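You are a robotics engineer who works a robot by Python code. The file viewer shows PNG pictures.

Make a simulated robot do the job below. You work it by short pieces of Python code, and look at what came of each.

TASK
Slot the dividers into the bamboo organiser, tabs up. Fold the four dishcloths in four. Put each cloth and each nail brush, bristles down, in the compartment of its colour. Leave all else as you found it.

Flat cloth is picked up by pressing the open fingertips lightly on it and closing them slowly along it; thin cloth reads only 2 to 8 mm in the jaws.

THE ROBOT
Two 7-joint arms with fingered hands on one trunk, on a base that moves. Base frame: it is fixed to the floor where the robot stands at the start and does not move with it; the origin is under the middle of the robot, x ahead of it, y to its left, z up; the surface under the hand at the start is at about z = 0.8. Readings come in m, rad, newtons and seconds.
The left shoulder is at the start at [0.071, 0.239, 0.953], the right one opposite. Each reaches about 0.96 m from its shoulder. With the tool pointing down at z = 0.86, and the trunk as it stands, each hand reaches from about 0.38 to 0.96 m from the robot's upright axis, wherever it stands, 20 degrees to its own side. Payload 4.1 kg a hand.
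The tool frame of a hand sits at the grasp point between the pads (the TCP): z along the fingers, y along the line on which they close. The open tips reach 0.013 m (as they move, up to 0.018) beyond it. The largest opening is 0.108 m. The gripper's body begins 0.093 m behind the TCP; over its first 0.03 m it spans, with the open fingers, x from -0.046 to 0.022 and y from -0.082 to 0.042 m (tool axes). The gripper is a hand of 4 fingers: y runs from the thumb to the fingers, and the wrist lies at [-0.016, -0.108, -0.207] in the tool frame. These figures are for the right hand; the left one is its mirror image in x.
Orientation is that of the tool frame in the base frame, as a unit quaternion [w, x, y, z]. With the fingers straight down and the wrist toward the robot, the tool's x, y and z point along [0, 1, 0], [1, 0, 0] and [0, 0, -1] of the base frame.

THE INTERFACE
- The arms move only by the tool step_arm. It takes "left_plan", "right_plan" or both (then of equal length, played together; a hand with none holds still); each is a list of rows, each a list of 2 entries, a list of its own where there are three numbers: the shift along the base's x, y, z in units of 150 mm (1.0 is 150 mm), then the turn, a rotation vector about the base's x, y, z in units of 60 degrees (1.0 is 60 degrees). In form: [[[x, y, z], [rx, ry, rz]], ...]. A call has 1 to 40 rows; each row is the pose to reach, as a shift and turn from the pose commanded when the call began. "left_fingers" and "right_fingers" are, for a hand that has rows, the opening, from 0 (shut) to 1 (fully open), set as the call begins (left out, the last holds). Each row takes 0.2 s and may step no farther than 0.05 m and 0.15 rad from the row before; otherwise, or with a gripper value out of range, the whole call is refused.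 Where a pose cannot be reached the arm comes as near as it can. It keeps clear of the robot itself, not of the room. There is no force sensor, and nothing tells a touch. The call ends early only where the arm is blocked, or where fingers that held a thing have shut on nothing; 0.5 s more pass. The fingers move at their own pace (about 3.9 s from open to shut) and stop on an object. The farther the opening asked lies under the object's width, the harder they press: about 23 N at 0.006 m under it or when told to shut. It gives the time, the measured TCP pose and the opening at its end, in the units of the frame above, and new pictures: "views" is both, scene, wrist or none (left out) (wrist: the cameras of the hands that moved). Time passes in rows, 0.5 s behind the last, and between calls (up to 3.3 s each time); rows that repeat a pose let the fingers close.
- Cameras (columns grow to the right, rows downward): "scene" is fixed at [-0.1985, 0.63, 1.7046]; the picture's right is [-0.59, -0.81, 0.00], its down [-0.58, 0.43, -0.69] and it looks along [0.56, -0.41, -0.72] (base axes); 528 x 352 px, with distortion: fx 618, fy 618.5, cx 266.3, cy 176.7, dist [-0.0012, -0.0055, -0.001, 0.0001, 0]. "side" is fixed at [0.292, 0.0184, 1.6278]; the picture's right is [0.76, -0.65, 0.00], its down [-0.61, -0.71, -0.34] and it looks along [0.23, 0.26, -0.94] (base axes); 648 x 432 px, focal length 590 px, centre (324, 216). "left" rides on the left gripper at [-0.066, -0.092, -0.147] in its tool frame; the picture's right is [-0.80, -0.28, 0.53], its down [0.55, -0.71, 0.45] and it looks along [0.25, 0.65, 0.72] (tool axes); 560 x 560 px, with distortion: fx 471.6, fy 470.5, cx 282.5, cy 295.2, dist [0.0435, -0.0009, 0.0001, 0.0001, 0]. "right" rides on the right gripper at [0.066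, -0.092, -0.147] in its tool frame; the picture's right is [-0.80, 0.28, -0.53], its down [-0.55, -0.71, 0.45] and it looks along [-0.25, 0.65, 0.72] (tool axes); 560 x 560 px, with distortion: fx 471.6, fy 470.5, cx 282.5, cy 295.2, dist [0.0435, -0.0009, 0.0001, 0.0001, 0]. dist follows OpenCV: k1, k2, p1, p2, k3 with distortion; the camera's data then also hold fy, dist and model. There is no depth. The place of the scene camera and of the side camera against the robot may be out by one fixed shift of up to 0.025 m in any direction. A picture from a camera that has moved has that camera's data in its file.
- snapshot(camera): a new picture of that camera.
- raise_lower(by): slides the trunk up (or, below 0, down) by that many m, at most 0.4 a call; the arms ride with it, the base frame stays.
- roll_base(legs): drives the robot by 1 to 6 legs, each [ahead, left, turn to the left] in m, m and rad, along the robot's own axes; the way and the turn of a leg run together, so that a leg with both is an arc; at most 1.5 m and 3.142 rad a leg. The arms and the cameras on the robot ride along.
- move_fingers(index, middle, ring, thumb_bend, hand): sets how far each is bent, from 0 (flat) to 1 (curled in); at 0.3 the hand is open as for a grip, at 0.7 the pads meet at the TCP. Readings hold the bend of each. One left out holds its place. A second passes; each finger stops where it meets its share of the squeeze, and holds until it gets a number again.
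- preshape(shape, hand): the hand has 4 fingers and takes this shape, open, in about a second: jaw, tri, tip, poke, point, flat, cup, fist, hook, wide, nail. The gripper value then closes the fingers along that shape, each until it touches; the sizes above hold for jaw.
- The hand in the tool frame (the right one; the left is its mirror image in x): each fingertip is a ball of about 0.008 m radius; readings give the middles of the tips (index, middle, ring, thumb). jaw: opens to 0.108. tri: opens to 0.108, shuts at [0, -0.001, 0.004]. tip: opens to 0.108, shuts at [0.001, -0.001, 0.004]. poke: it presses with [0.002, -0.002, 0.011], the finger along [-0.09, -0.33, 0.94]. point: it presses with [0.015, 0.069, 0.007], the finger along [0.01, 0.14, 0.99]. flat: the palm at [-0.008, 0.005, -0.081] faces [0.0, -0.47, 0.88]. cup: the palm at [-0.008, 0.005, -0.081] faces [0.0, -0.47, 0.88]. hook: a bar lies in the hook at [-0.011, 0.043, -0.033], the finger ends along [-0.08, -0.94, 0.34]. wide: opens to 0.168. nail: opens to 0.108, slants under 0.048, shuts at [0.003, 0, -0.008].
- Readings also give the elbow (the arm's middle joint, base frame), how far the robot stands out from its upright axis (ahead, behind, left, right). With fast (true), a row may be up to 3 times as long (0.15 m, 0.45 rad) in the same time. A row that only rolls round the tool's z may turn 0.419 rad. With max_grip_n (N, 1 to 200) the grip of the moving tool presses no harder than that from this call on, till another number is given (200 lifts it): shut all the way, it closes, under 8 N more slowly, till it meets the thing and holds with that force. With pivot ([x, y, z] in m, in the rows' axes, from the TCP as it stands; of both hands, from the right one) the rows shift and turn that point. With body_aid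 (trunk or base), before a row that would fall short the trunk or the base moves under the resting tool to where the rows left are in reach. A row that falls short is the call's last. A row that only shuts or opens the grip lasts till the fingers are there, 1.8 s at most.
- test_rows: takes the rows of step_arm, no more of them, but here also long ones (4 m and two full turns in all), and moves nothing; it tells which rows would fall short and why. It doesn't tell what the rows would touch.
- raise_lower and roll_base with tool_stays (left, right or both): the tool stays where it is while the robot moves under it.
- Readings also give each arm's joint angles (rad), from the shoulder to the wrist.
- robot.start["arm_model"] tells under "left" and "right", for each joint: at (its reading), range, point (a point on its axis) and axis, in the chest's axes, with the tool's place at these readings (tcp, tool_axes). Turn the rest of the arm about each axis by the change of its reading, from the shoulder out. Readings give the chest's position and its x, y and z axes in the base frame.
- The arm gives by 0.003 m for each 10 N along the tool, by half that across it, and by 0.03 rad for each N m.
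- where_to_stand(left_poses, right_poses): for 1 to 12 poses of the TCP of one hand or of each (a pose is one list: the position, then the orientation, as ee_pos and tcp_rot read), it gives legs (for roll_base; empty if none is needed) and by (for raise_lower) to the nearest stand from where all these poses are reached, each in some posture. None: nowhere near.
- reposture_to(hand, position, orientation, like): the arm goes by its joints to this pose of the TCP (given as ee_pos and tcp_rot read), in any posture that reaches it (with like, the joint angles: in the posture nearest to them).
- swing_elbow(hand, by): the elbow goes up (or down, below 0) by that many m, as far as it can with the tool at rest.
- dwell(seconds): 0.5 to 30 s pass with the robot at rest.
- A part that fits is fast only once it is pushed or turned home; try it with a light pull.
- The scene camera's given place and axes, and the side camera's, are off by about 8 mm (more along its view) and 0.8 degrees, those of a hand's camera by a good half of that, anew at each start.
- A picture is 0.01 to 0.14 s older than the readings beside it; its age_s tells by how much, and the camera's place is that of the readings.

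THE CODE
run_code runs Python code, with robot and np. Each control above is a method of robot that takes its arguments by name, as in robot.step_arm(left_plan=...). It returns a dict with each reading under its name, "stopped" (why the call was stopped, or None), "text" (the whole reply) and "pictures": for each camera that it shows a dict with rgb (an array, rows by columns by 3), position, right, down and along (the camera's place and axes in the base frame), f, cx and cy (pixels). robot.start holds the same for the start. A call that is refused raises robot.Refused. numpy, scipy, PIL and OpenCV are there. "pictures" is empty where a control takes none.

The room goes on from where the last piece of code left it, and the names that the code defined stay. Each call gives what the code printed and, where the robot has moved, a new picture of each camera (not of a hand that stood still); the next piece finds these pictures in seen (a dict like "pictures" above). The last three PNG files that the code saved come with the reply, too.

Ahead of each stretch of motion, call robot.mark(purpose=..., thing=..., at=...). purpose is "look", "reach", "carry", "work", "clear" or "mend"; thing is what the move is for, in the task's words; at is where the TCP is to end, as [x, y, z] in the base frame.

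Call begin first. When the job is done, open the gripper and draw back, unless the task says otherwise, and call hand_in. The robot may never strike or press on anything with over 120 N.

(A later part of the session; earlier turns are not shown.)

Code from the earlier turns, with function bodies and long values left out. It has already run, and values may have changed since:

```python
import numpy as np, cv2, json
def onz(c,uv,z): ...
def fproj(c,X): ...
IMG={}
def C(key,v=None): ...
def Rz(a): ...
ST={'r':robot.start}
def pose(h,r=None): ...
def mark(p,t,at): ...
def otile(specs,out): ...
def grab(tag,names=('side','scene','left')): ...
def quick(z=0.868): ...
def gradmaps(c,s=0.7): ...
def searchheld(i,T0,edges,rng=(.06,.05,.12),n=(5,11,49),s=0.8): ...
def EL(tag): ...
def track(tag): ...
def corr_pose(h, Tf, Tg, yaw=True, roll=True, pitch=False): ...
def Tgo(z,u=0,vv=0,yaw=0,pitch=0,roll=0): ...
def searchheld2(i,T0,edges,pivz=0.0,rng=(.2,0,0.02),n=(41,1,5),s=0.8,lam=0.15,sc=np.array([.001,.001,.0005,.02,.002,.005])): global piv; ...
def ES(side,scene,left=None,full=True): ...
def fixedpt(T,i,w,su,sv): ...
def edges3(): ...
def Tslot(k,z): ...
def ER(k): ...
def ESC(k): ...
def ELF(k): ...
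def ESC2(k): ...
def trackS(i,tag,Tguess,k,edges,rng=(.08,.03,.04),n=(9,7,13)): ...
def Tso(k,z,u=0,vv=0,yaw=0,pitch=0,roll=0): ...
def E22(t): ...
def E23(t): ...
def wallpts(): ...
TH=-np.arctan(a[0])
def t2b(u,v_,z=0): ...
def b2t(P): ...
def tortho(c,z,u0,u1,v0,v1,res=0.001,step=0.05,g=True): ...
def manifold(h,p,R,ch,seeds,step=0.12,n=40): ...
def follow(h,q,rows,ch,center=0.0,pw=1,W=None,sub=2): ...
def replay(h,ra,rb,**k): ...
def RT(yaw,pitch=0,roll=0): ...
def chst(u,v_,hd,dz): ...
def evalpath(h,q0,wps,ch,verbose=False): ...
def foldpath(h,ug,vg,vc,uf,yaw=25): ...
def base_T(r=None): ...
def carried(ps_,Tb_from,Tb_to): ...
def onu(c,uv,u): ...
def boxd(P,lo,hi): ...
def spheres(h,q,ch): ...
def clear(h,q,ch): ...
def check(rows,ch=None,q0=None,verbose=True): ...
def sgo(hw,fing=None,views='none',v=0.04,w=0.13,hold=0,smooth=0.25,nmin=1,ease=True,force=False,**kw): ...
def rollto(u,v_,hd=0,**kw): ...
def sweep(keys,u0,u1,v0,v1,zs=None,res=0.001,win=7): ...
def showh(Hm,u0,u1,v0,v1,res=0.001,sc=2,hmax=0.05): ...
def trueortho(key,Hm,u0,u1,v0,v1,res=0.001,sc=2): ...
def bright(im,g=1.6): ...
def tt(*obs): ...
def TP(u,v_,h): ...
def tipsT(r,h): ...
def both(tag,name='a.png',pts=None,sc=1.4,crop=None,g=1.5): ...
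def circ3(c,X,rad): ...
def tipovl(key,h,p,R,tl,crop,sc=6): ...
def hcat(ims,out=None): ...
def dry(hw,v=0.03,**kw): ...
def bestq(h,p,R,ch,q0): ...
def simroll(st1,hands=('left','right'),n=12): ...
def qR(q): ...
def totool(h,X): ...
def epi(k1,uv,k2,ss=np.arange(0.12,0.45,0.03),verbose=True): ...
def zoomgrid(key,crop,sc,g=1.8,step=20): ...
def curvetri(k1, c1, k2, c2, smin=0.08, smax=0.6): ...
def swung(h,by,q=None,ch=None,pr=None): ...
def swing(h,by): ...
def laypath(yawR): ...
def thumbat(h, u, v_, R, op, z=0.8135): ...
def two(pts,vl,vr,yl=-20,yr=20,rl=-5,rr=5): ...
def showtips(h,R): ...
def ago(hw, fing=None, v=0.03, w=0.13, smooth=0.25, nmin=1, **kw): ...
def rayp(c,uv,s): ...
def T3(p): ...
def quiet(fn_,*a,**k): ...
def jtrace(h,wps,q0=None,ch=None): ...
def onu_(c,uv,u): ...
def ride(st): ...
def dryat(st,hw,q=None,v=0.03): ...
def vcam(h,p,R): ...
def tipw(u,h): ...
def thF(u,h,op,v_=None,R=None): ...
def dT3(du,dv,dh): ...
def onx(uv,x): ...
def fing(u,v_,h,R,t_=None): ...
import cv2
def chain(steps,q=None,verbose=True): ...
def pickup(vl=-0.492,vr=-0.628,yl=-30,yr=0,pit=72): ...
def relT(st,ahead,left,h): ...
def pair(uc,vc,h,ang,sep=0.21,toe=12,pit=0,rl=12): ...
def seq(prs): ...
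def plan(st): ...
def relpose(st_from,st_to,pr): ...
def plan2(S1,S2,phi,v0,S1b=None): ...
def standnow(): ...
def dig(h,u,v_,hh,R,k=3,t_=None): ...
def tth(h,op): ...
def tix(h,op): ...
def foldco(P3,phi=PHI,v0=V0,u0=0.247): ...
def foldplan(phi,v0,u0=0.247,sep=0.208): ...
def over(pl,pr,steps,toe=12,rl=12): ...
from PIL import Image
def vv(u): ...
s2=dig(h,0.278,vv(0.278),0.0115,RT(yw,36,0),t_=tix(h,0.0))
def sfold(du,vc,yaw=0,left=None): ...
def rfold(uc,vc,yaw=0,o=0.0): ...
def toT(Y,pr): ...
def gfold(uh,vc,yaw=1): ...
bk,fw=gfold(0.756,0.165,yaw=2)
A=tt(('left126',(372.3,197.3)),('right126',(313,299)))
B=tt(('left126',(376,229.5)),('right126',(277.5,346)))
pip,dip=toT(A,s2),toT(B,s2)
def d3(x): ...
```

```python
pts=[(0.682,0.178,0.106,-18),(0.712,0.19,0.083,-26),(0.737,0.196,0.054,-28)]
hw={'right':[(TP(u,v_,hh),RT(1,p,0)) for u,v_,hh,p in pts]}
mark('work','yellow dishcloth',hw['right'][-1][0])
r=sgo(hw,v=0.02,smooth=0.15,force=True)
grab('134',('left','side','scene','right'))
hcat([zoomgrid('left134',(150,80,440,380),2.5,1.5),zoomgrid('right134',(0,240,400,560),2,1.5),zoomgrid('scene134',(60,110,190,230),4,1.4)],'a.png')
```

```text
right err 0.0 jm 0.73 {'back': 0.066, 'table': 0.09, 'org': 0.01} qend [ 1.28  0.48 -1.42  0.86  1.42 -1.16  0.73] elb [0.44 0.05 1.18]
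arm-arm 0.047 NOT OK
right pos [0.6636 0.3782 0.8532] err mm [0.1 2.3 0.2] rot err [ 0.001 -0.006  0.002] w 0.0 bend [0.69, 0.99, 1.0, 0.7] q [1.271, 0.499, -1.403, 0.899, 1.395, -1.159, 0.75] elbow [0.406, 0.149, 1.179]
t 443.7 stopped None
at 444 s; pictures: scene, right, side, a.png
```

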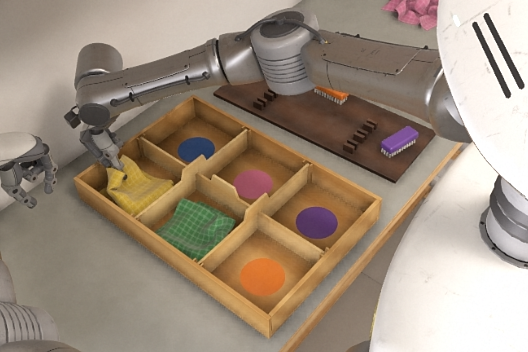

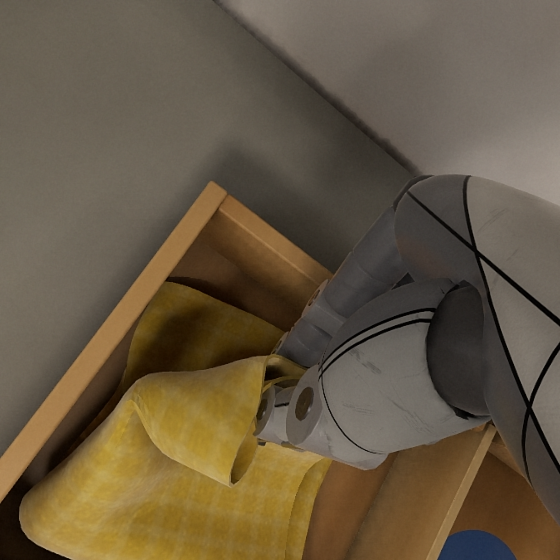

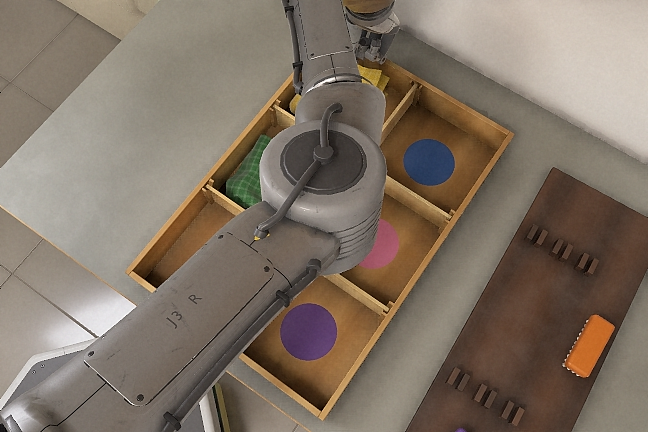

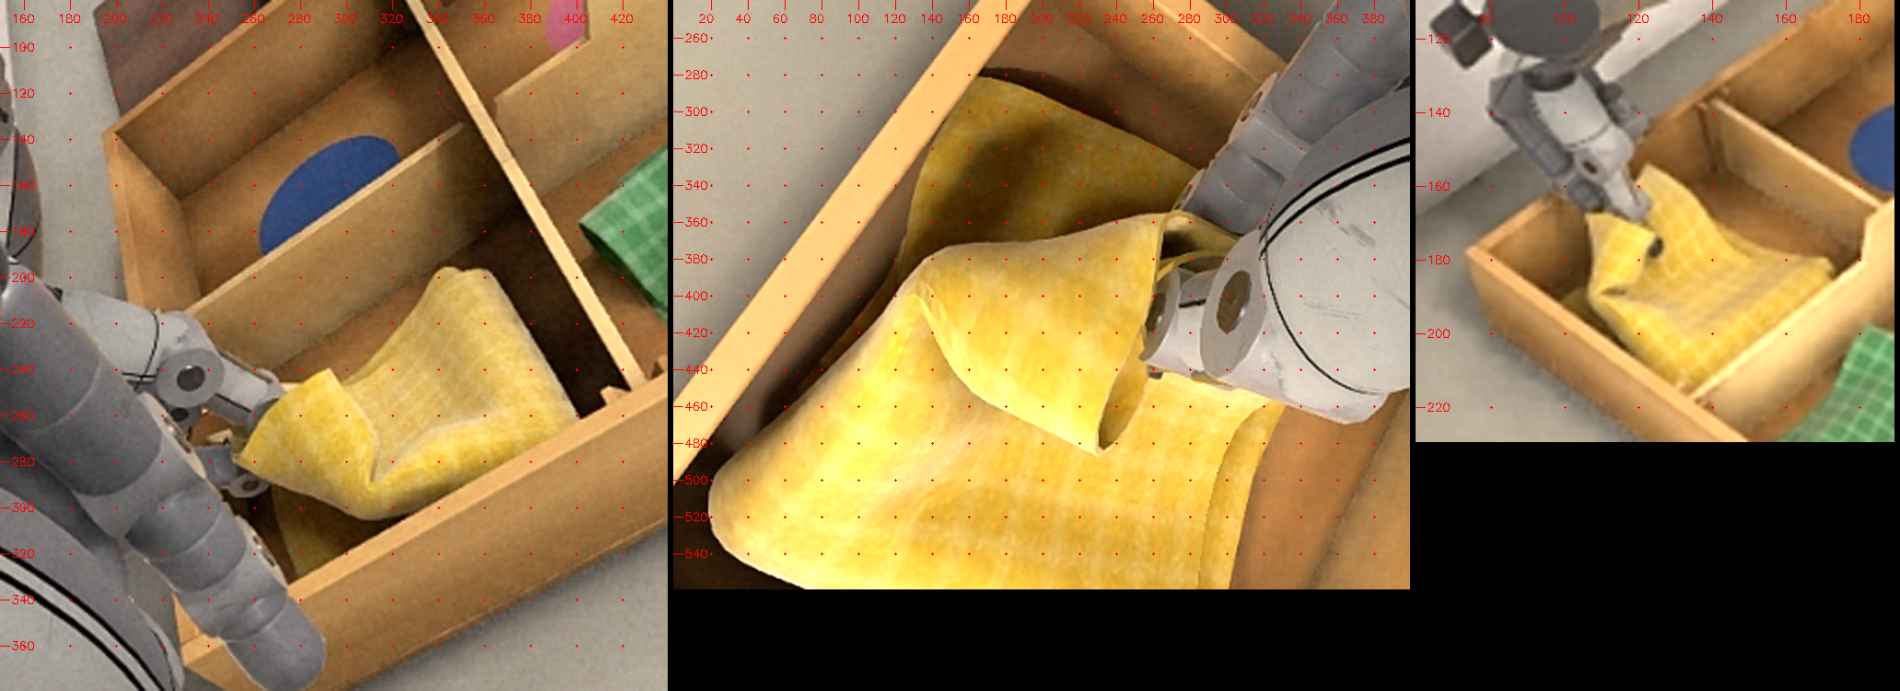

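```python
hw={'right':[(TP(0.739,0.198,0.063),RT(1,-26,0))]}
mark('clear','yellow dishcloth',TP(0.755,0.20,0.10))
r=sgo(hw,fing={'right':0.2},nmin=4,force=True)
hw={'right':[(TP(0.752,0.205,0.076),RT(1,-20,0)),(TP(0.76,0.20,0.105),RT(1,-10,0))]}
r=sgo(hw,v=0.015,force=True)
grab('135',('left','side','scene','right'))
hcat([zoomgrid('left135',(150,80,440,380),2.5,1.5),zoomgrid('right135',(0,240,400,560),2,1.5),zoomgrid('scene135',(60,110,190,230),4,1.4)],'a.png')
```

```text
right err 0.0 jm 0.84 {'back': 0.066, 'table': 0.092, 'org': 0.012} qend [ 1.27  0.52 -1.41  0.94  1.37 -1.15  0.79] elb [0.44 0.03 1.18]
arm-arm 0.044 OK
right pos [0.6646 0.3801 0.8627] err mm [-0.3  1.7  0.7] rot err [0.001 0.003 0.003] w 0.0207 bend [0.61, 0.93, 0.95, 0.62] q [1.274, 0.531, -1.401, 0.963, 1.368, -1.152, 0.794] elbow [0.409, 0.139, 1.185]
t 444.8 stopped None
right err 0.0 jm 0.87 {'back': 0.064, 'org': 0.025} qend [ 1.27  0.68 -1.45  1.28  1.05 -1.02  1.11] elb [ 0.43 -0.03  1.2 ]
arm-arm 0.037 OK
right pos [0.6829 0.3871 0.9048] err mm [-1.9  1.5  0.8] rot err [-0.001 -0.     0.005] w 0.0207 bend [0.61, 0.93, 0.95, 0.63] q [1.285, 0.696, -1.468, 1.306, 1.059, -1.012, 1.129] elbow [0.416, 0.081, 1.208]
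t 446.3 stopped None
at 446 s; pictures: scene, right, side, a.png
```

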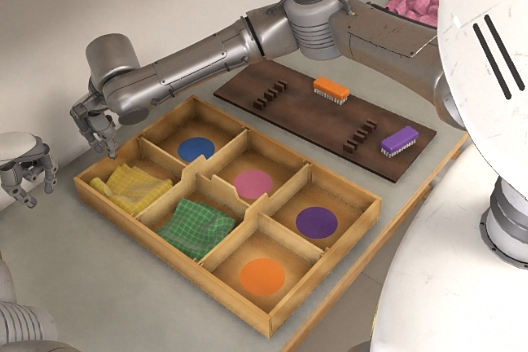

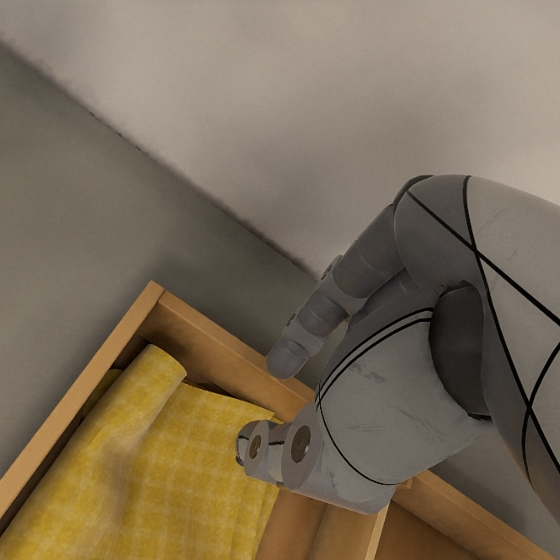

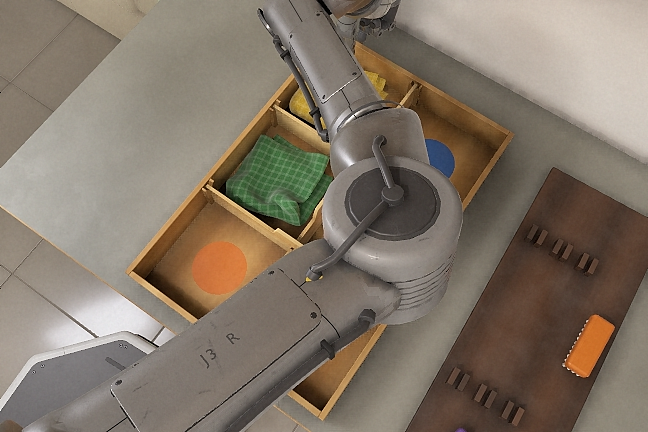

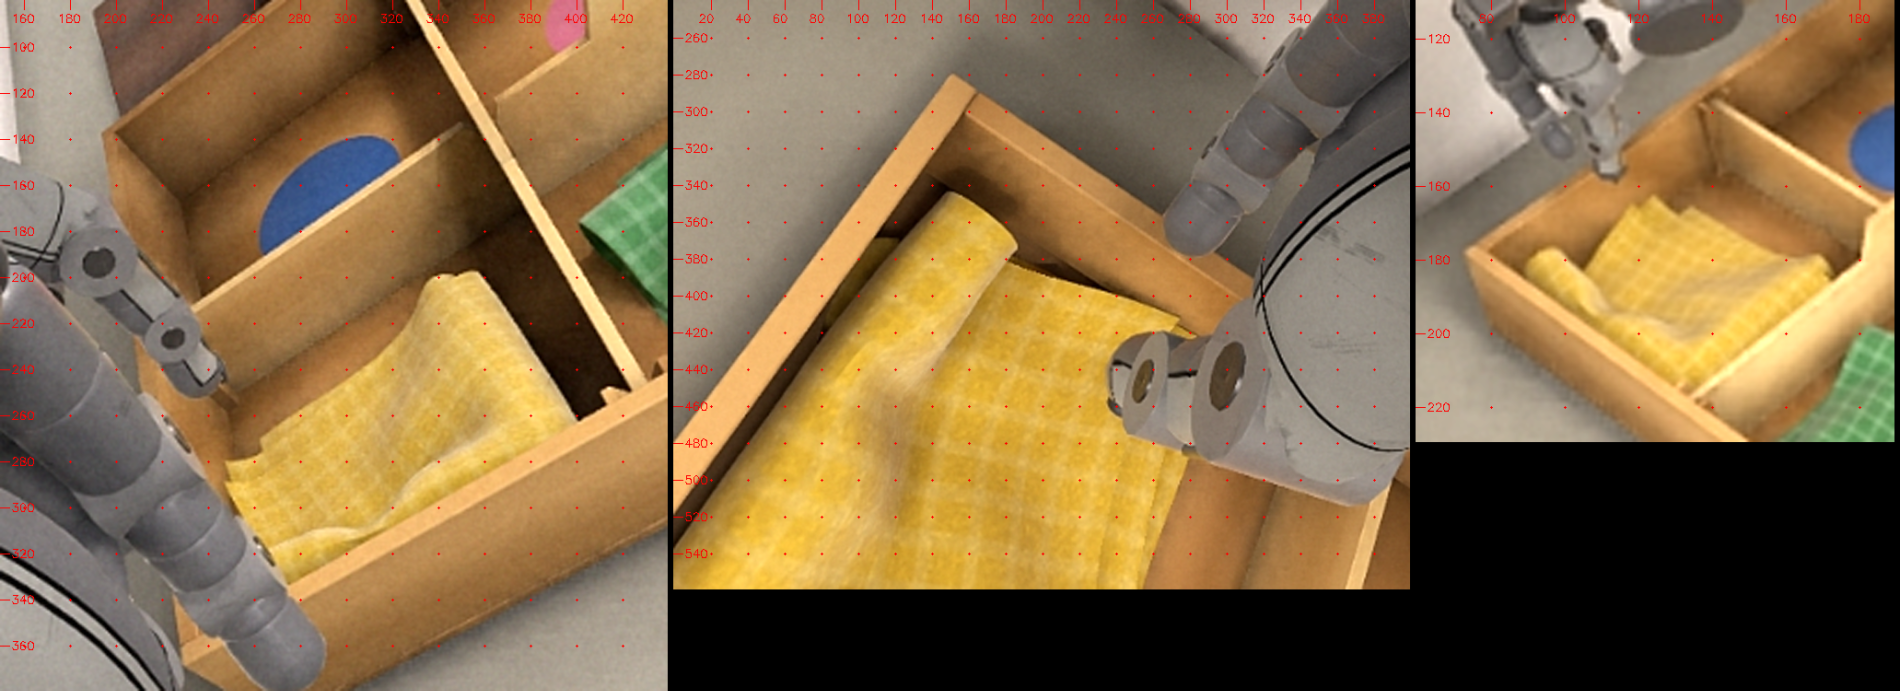

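```python
grab('135',('side',))
hcat([zoomgrid('left135',(230,180,420,340),4,1.7),zoomgrid('scene135',(80,150,180,220),7,1.4,step=10),zoomgrid('side135',(340,55,410,125),6,1.4,step=10)],'a.png')
```

```text
at 446 s; pictures: a.png
```

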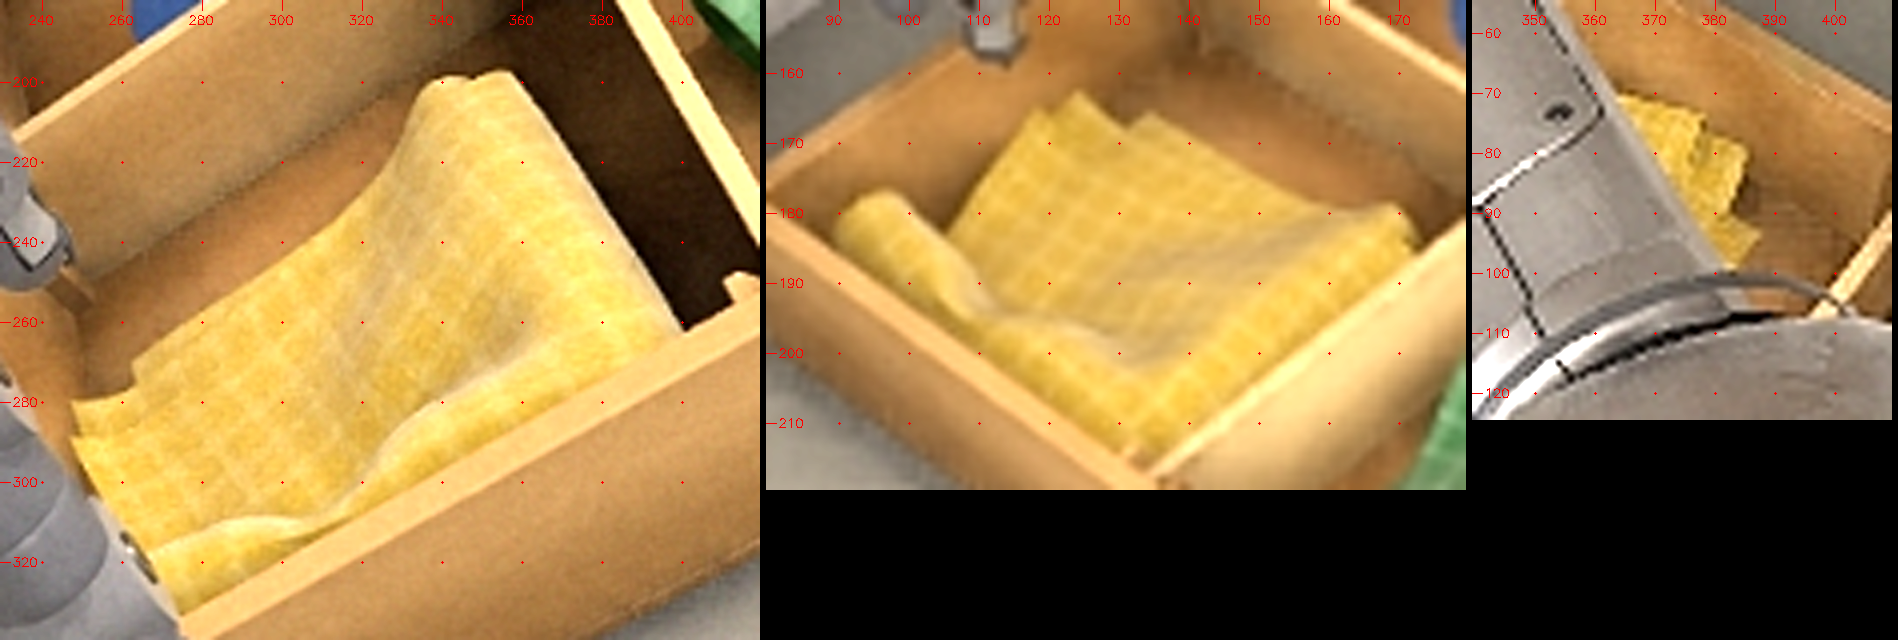

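```python
tt(('left135',(262.5,269.5)),('scene135',(134,165.7)))
tt(('left135',(247.5,279.5)),('scene135',(124,162.8)))
tt(('left135',(247.5,288.5)),('scene135',(118.3,165)),('right135',(274,412)))
tt(('left135',(354,197.5)),('scene135',(168.5,179)))
tt(('scene135',(97,177)),('right135',(180,365)))
tt(('left135',(385,265)),('scene135',(134,206)))
```

```text
[0.7667 0.1416 0.0093] [array([0.1, 0.1]), array([-0. , -0.1])]
[0.7786 0.1556 0.0217] [array([0.3, 0.1]), array([-0. , -0.2])]
[0.78   0.1688 0.0247] [array([-0.4,  0.4]), array([ 0.1, -0.1]), array([-0.6,  0.7])]
[0.658  0.1442 0.0329] [array([-5.8, -3.6]), array([-0.,  3.])]
[0.7661 0.232  0.0492] [array([-0.6,  0.2]), array([1.2, 2.3])]
[0.6584 0.235  0.038 ] [array([-3.2, -2.5]), array([-0.3,  1.5])]
at 446 s; pictures: none, as the robot has not moved
```

```python
ks=['left87','left88','left119','left120','left111','left117','left123','right111','right119','right120']
ims=[]
for k in ks:
    im=bright(tortho(C(k),0.799+0.004,0.27,0.75,-0.90,-0.60,res=0.0008),1.3).copy(); cv2.putText(im,k,(10,590),0,0.7,(255,255,0),2); ims.append(im)
    print(k,np.round(b2t(np.array(C(k)['position'])),2))
hcat(ims[:5],'a.png'); hcat(ims[5:],'b.png')
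```

```text
left87 [ 0.59 -0.36  1.11]
left88 [ 0.4  -0.36  1.11]
left119 [ 0.46 -0.41  1.24]
left120 [ 0.42 -0.25  1.06]
left111 [ 0.18 -0.4   1.05]
left117 [ 0.13 -0.39  0.97]
left123 [ 0.23 -0.21  1.03]
right111 [ 0.17 -0.52  1.04]
right119 [ 0.29 -0.44  1.25]
right120 [ 0.24 -0.28  1.07]
at 446 s; pictures: a.png, b.png
```

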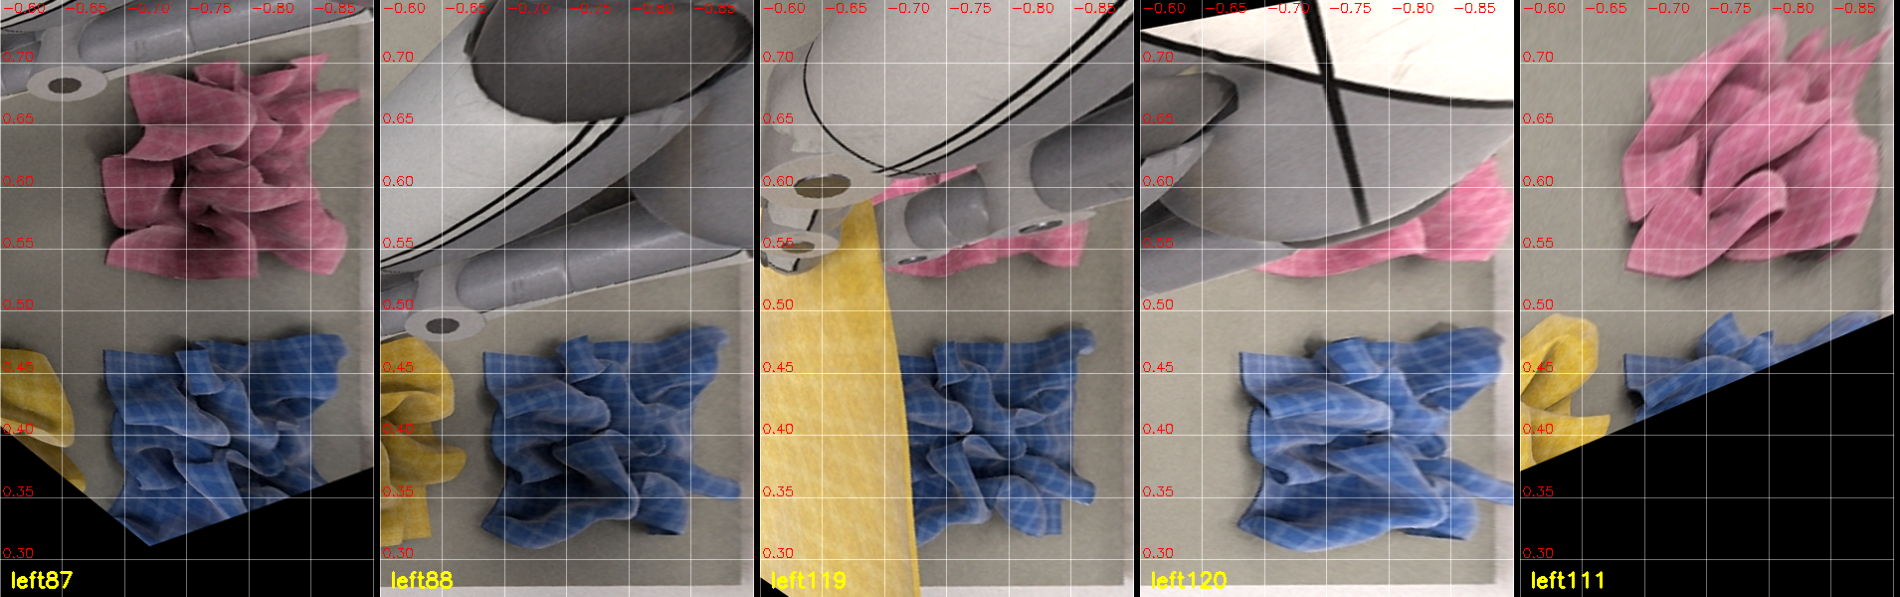

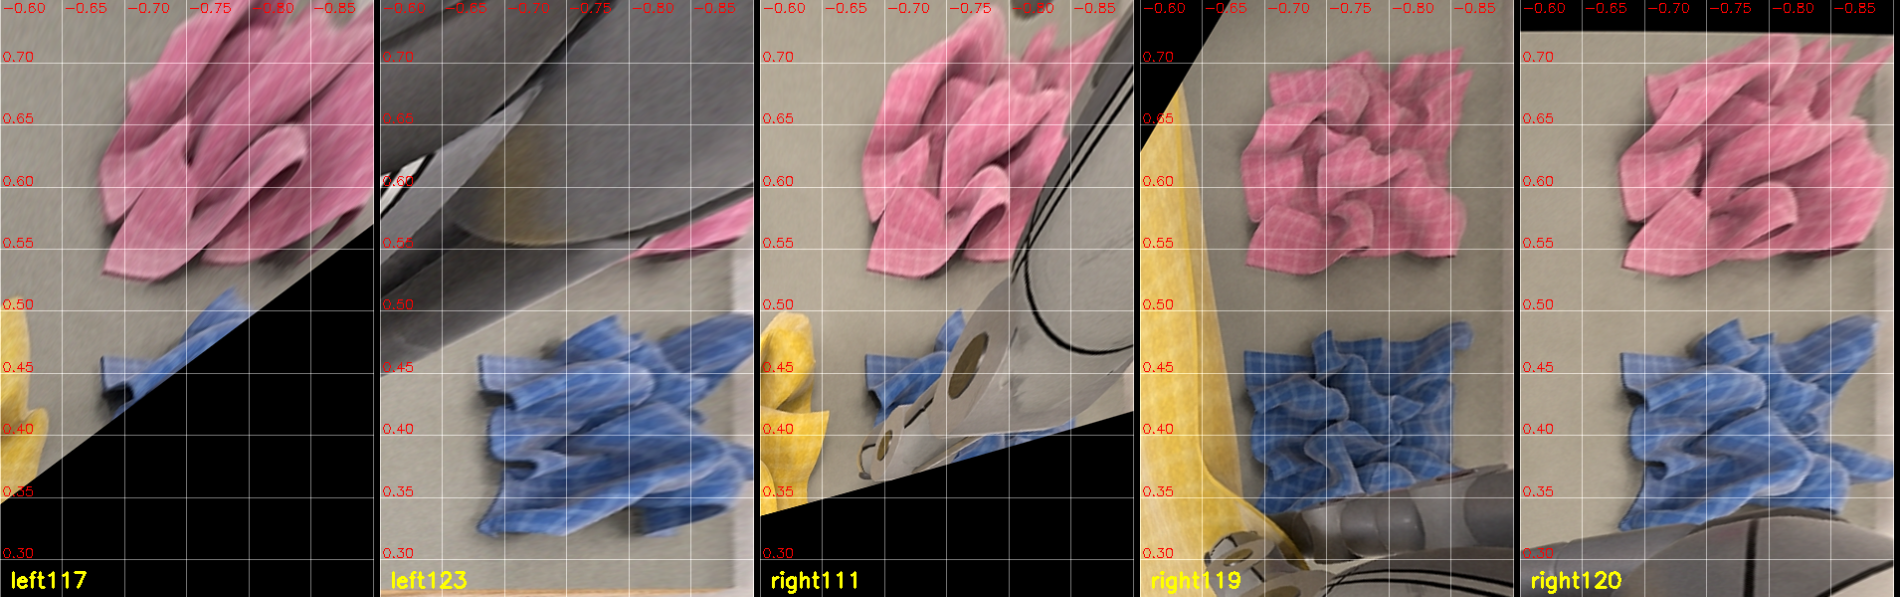

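```python
def crop_at(k,P,half=60,sc=5,g=1.8):
    uv=fproj(C(k),P)[0]; x,y=int(uv[0]),int(uv[1]); x0=max(0,min(560-2*half,x-half)); y0=max(0,min(560-2*half,y-half))
    im=zoomgrid(k,(x0,y0,x0+2*half,y0+2*half),sc,g).copy(); cv2.putText(im,k,(10,im.shape[0]-10),0,0.7,(255,255,0),2); return im
P=TP(0.39,-0.74,0.01)
hcat([crop_at(k,P,90,3.5) for k in ('left88','left120','left123')],'a.png')
P=TP(0.61,-0.74,0.01)
hcat([crop_at(k,P,80,4,1.5) for k in ('left87','right120','left117')],'b.png')
```

```text
at 446 s; pictures: a.png, b.png
```

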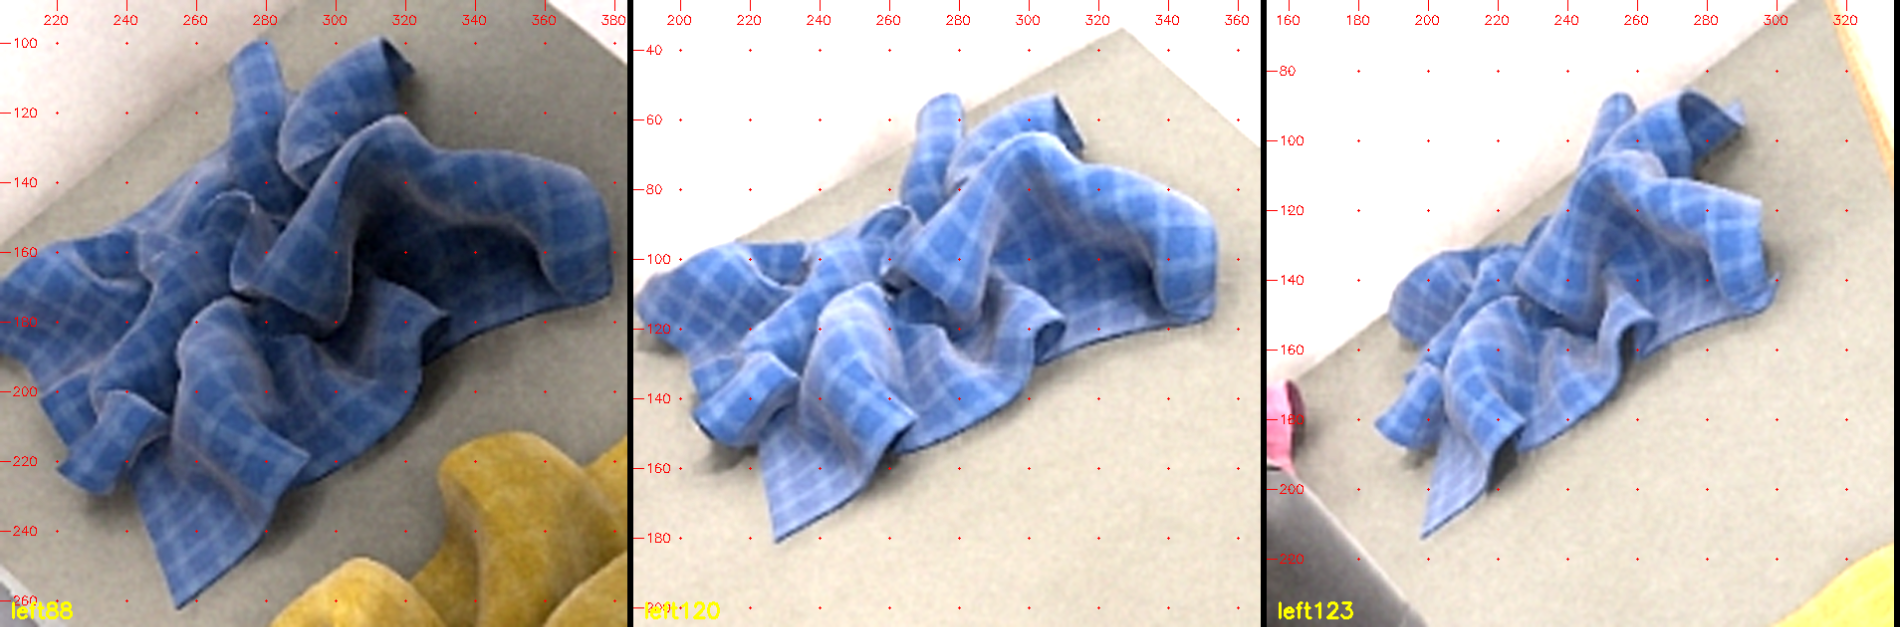

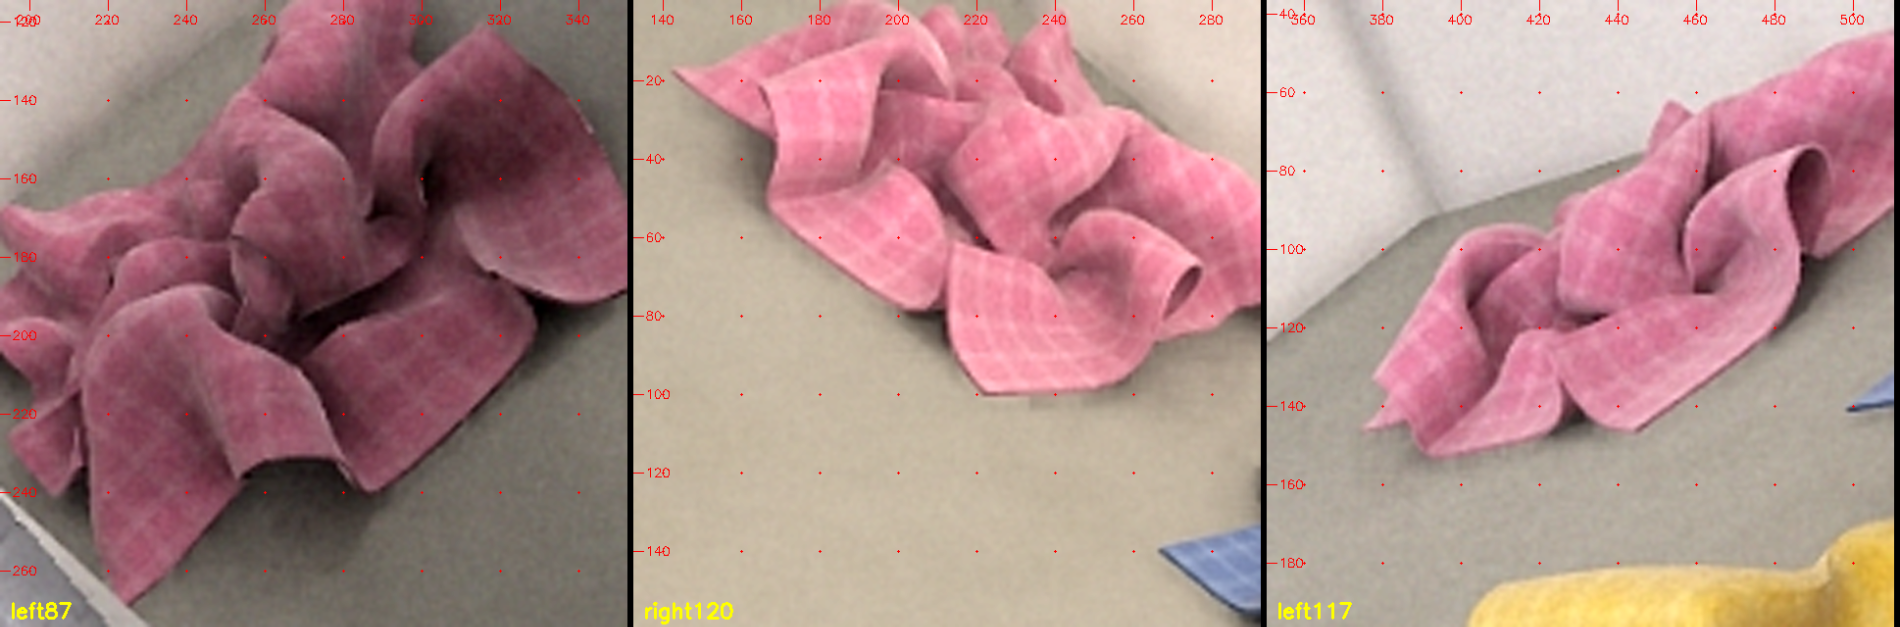

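```python
import re
P=TP(0.325,-0.69,0.008)
keys=[k for k in IM] if 'IM' in globals() else None
```

```text
at 446 s; pictures: none, as the robot has not moved
```

```python
def views_of(P,maxd=0.75,kmin=60):
    out=[]
    for k in IMG:
        m=re.match(r'(left|right)(\d+)$',k)
        if not m or int(m.group(2))<kmin: continue
        c=C(k); d=P-np.array(c['position'])
        if d@np.array(c['along'])<0.05 or np.linalg.norm(d)>maxd: continue
        uv=fproj(c,P)[0]
        if not(5<uv[0]<555 and 5<uv[1]<555): continue
        out.append((k,uv,np.linalg.norm(d)))
    return out
def bluish(k,uv):
    a=C(k)['rgb'][max(0,int(uv[1])-4):int(uv[1])+5,max(0,int(uv[0])-4):int(uv[0])+5].reshape(-1,3).astype(float); return ((a[:,2]-a[:,0])>20).mean()
vs=[(k,uv,d) for k,uv,d in views_of(P,0.9) if bluish(k,uv)>0.2]
for k,uv,d in vs: print(k,np.round(uv),round(d,2),np.round(b2t(np.array(C(k)['position'])),2))
sel=sorted(vs,key=lambda x:x[2])[:10]
ims=[crop_at(k,P,int(14/d),380/(2*int(14/d)),1.9) for k,uv,d in sel]
ims=[cv2.resize(i,(370,370)) for i in ims]
while len(ims)<10: ims.append(np.zeros_like(ims[0]))
Image.fromarray(np.vstack([np.hstack(ims[:5]),np.hstack(ims[5:])])).save('a.png')
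```

```text
left83 [444.  42.] 0.41 [ 0.6  -0.46  1.02]
left88 [374. 163.] 0.45 [ 0.4  -0.36  1.11]
left89 [322.  28.] 0.37 [ 0.4  -0.36  0.97]
left90 [157. 189.] 0.54 [ 0.38 -0.22  1.07]
left92 [249. 158.] 0.56 [ 0.21 -0.18  1.  ]
left93 [248. 158.] 0.56 [ 0.2  -0.18  1.  ]
left94 [249. 158.] 0.56 [ 0.21 -0.18  1.  ]
left95 [249. 158.] 0.56 [ 0.21 -0.18  1.  ]
left96 [249. 158.] 0.56 [ 0.21 -0.18  1.  ]
left97 [249. 158.] 0.56 [ 0.21 -0.18  1.  ]
left98 [280. 237.] 0.68 [ 0.31 -0.07  1.08]
right117 [374. 495.] 0.3 [ 0.13 -0.54  0.97]
left118 [495. 215.] 0.59 [ 0.36 -0.29  1.24]
left120 [349. 107.] 0.52 [ 0.42 -0.25  1.06]
right120 [373. 221.] 0.49 [ 0.24 -0.28  1.07]
right121 [416.  66.] 0.29 [ 0.29 -0.48  1.01]
left122 [258. 219.] 0.47 [ 0.4  -0.29  1.03]
left123 [294. 140.] 0.54 [ 0.23 -0.21  1.03]
left124 [293. 141.] 0.54 [ 0.23 -0.21  1.03]
left125 [293. 141.] 0.54 [ 0.23 -0.21  1.03]
left126 [293. 141.] 0.54 [ 0.23 -0.21  1.03]
left127 [296. 217.] 0.63 [ 0.4  -0.14  1.09]
at 446 s; pictures: a.png
```

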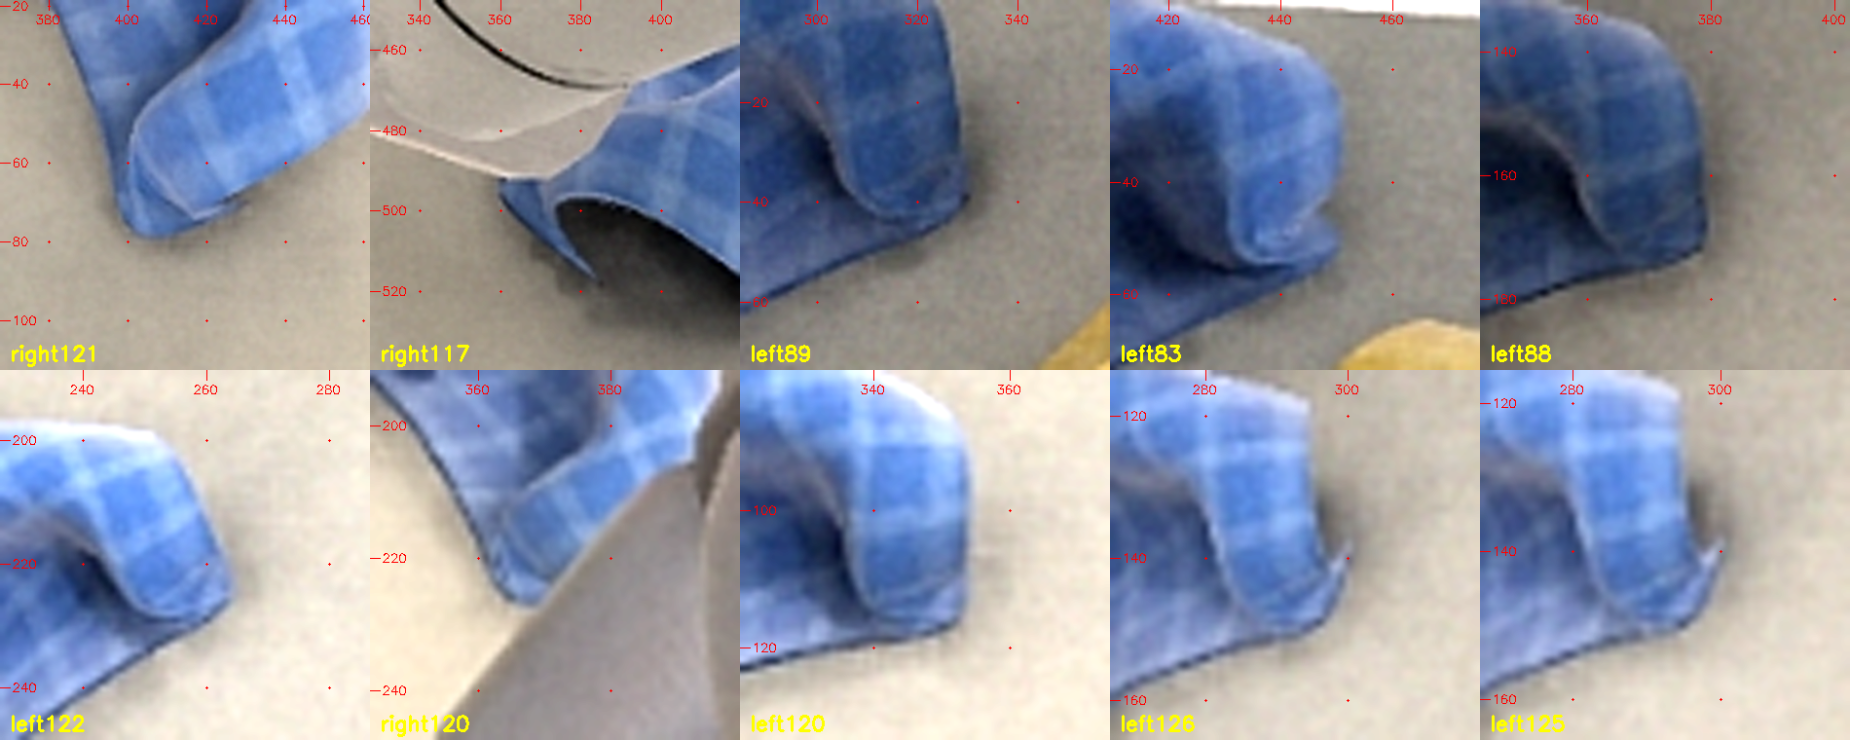

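```python
tt(('right117',(385,519)),('right121',(429,70)),('left126',(300,137)))
ims=[]
for k in ('right121','left89','left83','left88'):
    im=bright(tortho(C(k),0.799+0.002,0.29,0.49,-0.77,-0.66,res=0.00025,step=0.02),1.9).copy(); cv2.putText(im,k,(10,790),0,0.7,(255,255,0),2); ims.append(im)
hcat(ims,'a.png')
```

```text
[ 0.319  -0.7016  0.0016] [array([ 0.1, -0.6]), array([ 0.9, -0.1]), array([0.1, 0.4])]
at 446 s; pictures: a.png
```

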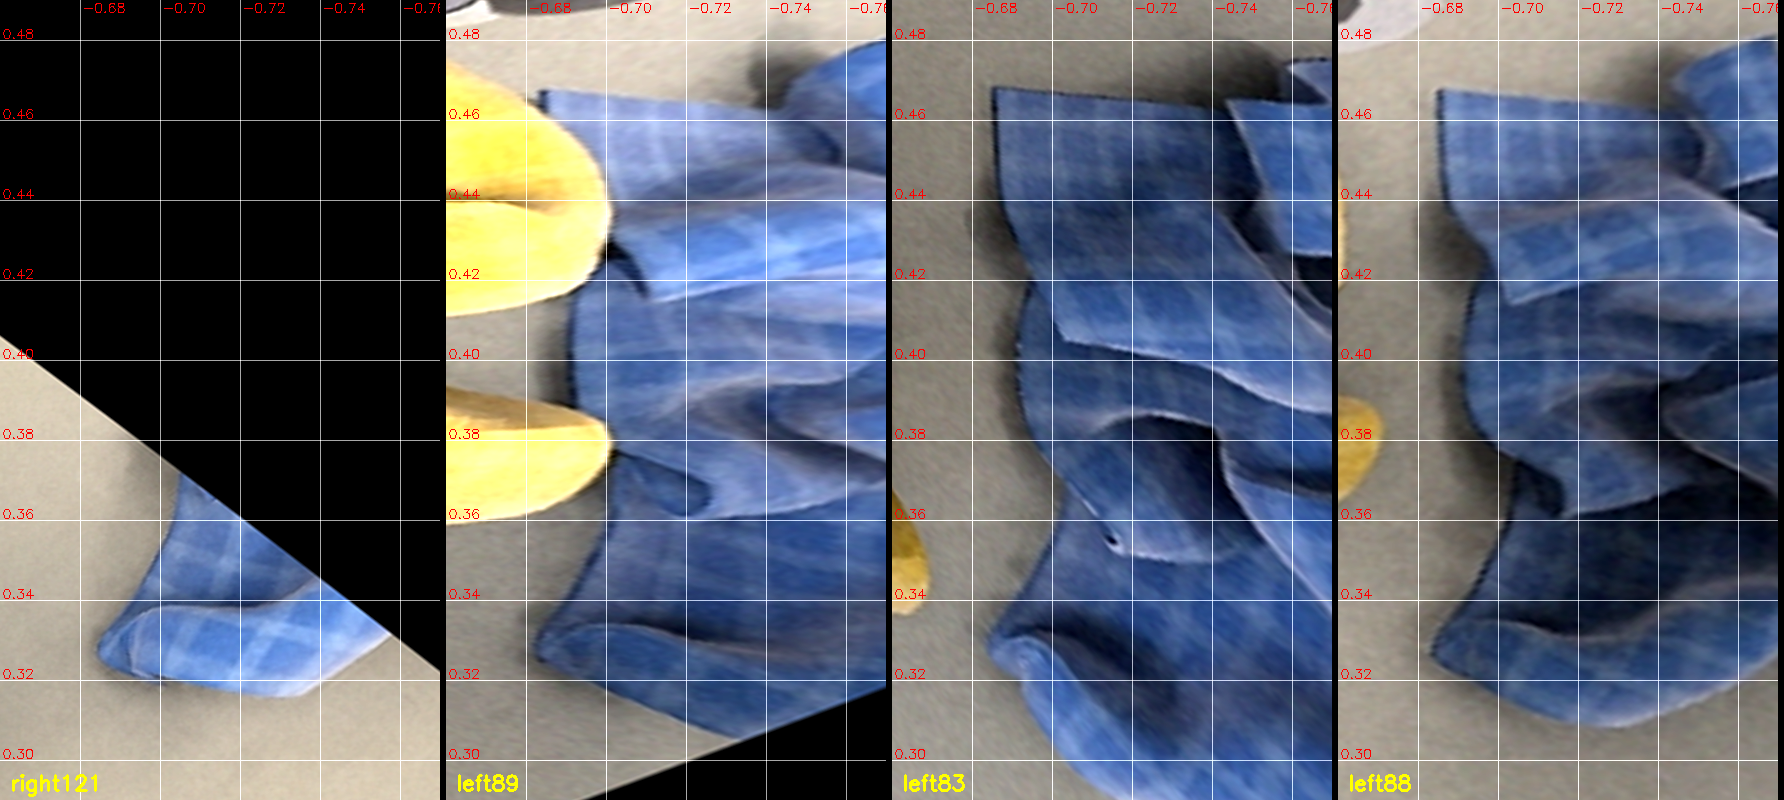

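```python
def thumbs(L,R_,hh,op,yl,yr,pit=34,rl=0):
    return (dig('left',L[0],L[1],hh,RT(yl,pit,-rl),t_=tth('left',op)),dig('right',R_[0],R_[1],hh,RT(yr,pit,rl),t_=tth('right',op)))
def bluepath(yl0=-88,yr0=-48,ylE=-42,yrE=-14,op=0.6,vl=-0.41,vr=-0.582):
    f=lambda t:(yl0+(ylE-yl0)*t,yr0+(yrE-yr0)*t)
    pre=thumbs((0.462,-0.675),(0.335,-0.69),0.08,op,*f(0),rl=8)
    press=thumbs((0.452,-0.70),(0.346,-0.708),0.0108,op,*f(0),rl=8)
    sl=[thumbs((0.465,-0.62),(0.348,-0.675),0.0108,op,*f(.2),rl=6),thumbs((0.45,-0.52),(0.348,-0.62),0.0108,op,*f(.45),rl=4),thumbs((0.385,-0.43),(0.33,-0.587),0.0108,op,*f(.75),rl=2),thumbs((0.31,vl),(0.30,vr),0.0108,op,*f(1)),thumbs((0.272,vl),(0.272,vr),0.009,op,*f(1))]
    under=[thumbs((0.225,vl+0.03),(0.22,vr+0.01),0.0,0.5,ylE,yrE,50),thumbs((0.2635,vl),(0.2635,vr-0.02),-0.024,0.5,ylE,yrE,62)]
    return pre,press,sl,under
stn=standnow()
pre,press,sl,under=bluepath()
def tryA(A,verbose=False):
    up=(TP(0.72,0.17,0.17),RT(3,12,0)); upl=(TP(0.66,0.39,0.18),RT(-75,10,0))
    hi=[(p+np.array([0,0,0.09]),R) for p,R in pre]
    e=[relpose(A,stn,x) for x in hi]
    steps=[(stn,{'left':[upl,e[0]],'right':[up,e[1]]}),(A,seq([pre,press])),(A,seq(sl)),(A,seq(under))]
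    if verbose: print(T3(e[0][0]),T3(e[1][0]))
    return chain(steps,verbose=verbose)
for A in [(-0.20,-0.18,-42,0.3),(-0.18,-0.14,-50,0.3),(-0.23,-0.22,-38,0.3)]:
    print('=====',A); tryA(A,True)
```

```text
===== (-0.2, -0.18, -42, 0.3)
[0.782 0.436 0.196] [0.717 0.359 0.196]
(-0.052631809241012684, 0.312038287163639, 5.067582426300376, 0.29989999999999994) left err 0.0 jm 0.64 {'back': 0.084} qend [ 0.9   0.36 -0.38  1.17  1.3  -0.78 -0.51] elb [0.32 0.66 1.06]
     right err 0.0 jm 0.75 {'back': 0.086, 'org': 0.087} qend [ 1.13  0.58 -1.44  1.62 -0.09 -1.22  1.86] elb [ 0.41 -0.    1.14]
     arm-arm 0.051 OK
(-0.2, -0.18, -42, 0.3) left err 0.0078 jm 0.14 {'table': 0.069} qend [ 1.15  0.12  0.04  0.18  1.59 -0.78 -1.52] elb [ 0.27 -0.32  1.13]
     right err 0.0 jm 0.79 {'side': 0.076, 'table': 0.07} qend [ 0.97  0.41 -1.53  1.17 -0.34 -0.97  2.1 ] elb [-0.11 -0.68  1.06]
     arm-arm 0.043 NOT OK
(-0.2, -0.18, -42, 0.3) left err 1.4917 jm 0.0 {'shelf': -0.065, 'table': 0.069} qend [ 2.97  1.61 -1.22  0.03  0.7  -1.81 -3.  ] elb [0.22 0.16 1.52]
     right err 0.0 jm 0.8 {'side': 0.086, 'table': 0.07} qend [ 0.93  0.58 -1.65  1.57 -0.59 -0.82  1.98] elb [-0.16 -0.72  1.07]
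     arm-arm 0.043 NOT OK
(-0.2, -0.18, -42, 0.3) left err 1.4002 jm 0.0 {'shelf': -0.019} qend [ 2.97  2.57  1.61  0.03  2.86 -2.01 -3.  ] elb [0.2  0.23 1.12]
     right err 0.0 jm 0.4 {'side': 0.087, 'table': 0.051} qend [ 0.71  0.52 -1.56  1.21 -1.47 -1.01  2.6 ] elb [-0.2  -0.68  1.  ]
     arm-arm 0.178 NOT OK
===== (-0.18, -0.14, -50, 0.3)
[0.778 0.512 0.196] [0.724 0.427 0.196]
(-0.052631809241012684, 0.312038287163639, 5.067582426300376, 0.29989999999999994) left err 0.0 jm 0.64 {'back': 0.095} qend [ 0.81  0.45 -0.34  1.28  1.19 -0.75 -0.37] elb [0.3  0.7  1.05]
     right err 0.0 jm 0.76 {'back': 0.086, 'org': 0.087} qend [ 1.16  0.47 -1.43  1.49 -0.08 -1.07  1.81] elb [0.41 0.04 1.13]
     arm-arm 0.051 OK
(-0.18, -0.14, -50, 0.3) left err 0.0 jm 0.67 {'table': 0.066, 'rack': 0.095} qend [ 0.87  0.26 -0.28  0.73  1.55 -0.63 -1.05] elb [ 0.29 -0.26  1.04]
     right err 0.0 jm 0.69 {'table': 0.07} qend [ 0.99  0.28 -1.5   0.99 -0.4  -0.78  2.08] elb [-0.12 -0.62  1.05]
     arm-arm 0.049 OK
(-0.18, -0.14, -50, 0.3) left err 0.0017 jm 0.0 {'table': 0.042, 'org': -0.008, 'rack': 0.012} qend [-0.32 -0.4  -0.21  2.   -0.55 -0.5   0.12] elb [-0.12 -0.09  0.91]
     right err 0.0 jm 0.69 {'table': 0.07} qend [ 0.94  0.51 -1.61  1.46 -0.64 -0.64  1.98] elb [-0.19 -0.66  1.06]
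     arm-arm 0.049 NOT OK
(-0.18, -0.14, -50, 0.3) left err 0.0243 jm 0.0 {'table': 0.026, 'rack': 0.051} qend [-0.45 -0.4  -0.11  1.71 -0.33  0.41 -0.11] elb [-0.14 -0.06  0.92]
     right err 0.0 jm 0.23 {'table': 0.051} qend [ 0.73  0.44 -1.48  1.1  -1.68 -0.86  2.77] elb [-0.22 -0.62  1.  ]
     arm-arm 0.06 NOT OK
===== (-0.23, -0.22, -38, 0.3)
[0.784 0.427 0.196] [0.713 0.355 0.196]
(-0.052631809241012684, 0.312038287163639, 5.067582426300376, 0.29989999999999994) left err 0.0 jm 0.64 {'back': 0.079} qend [ 0.94  0.35 -0.37  1.09  1.4  -0.83 -0.64] elb [0.33 0.65 1.07]
     right err 0.0 jm 0.69 {'back': 0.086, 'org': 0.087} qend [ 1.14  0.56 -1.45  1.63 -0.07 -1.32  1.89] elb [0.41 0.01 1.14]
     arm-arm 0.05 OK
(-0.23, -0.22, -38, 0.3) left err 0.036 jm 0.0 {'table': 0.079} qend [ 1.23  0.1   0.03  0.03  1.68 -0.85 -1.65] elb [ 0.25 -0.35  1.16]
     right err 0.0 jm 0.7 {'side': 0.047, 'table': 0.07} qend [ 0.98  0.4  -1.56  1.19 -0.3  -1.06  2.12] elb [-0.1  -0.71  1.06]
     arm-arm 0.021 NOT OK
(-0.23, -0.22, -38, 0.3) left err 1.3608 jm 0.0 {'shelf': -0.047} qend [ 2.97 -0.4  -0.25  0.03  1.58 -2.01 -3.  ] elb [-0.22 -0.35  1.5 ]
     right err 0.0 jm 0.78 {'side': 0.057, 'table': 0.07} qend [ 0.95  0.55 -1.69  1.58 -0.54 -0.93  1.99] elb [-0.14 -0.75  1.07]
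     arm-arm 0.038 NOT OK
(-0.23, -0.22, -38, 0.3) left err 0.9138 jm 0.0 {} qend [ 2.97 -0.4  -0.3   0.03  1.49 -1.89 -3.  ] elb [-0.22 -0.35  1.49]
     right err 0.0 jm 0.48 {'side': 0.057, 'table': 0.051} qend [ 0.74  0.48 -1.64  1.23 -1.33 -1.11  2.52] elb [-0.18 -0.71  1.  ]
     arm-arm 0.122 NOT OK
at 446 s; pictures: none, as the robot has not moved
```

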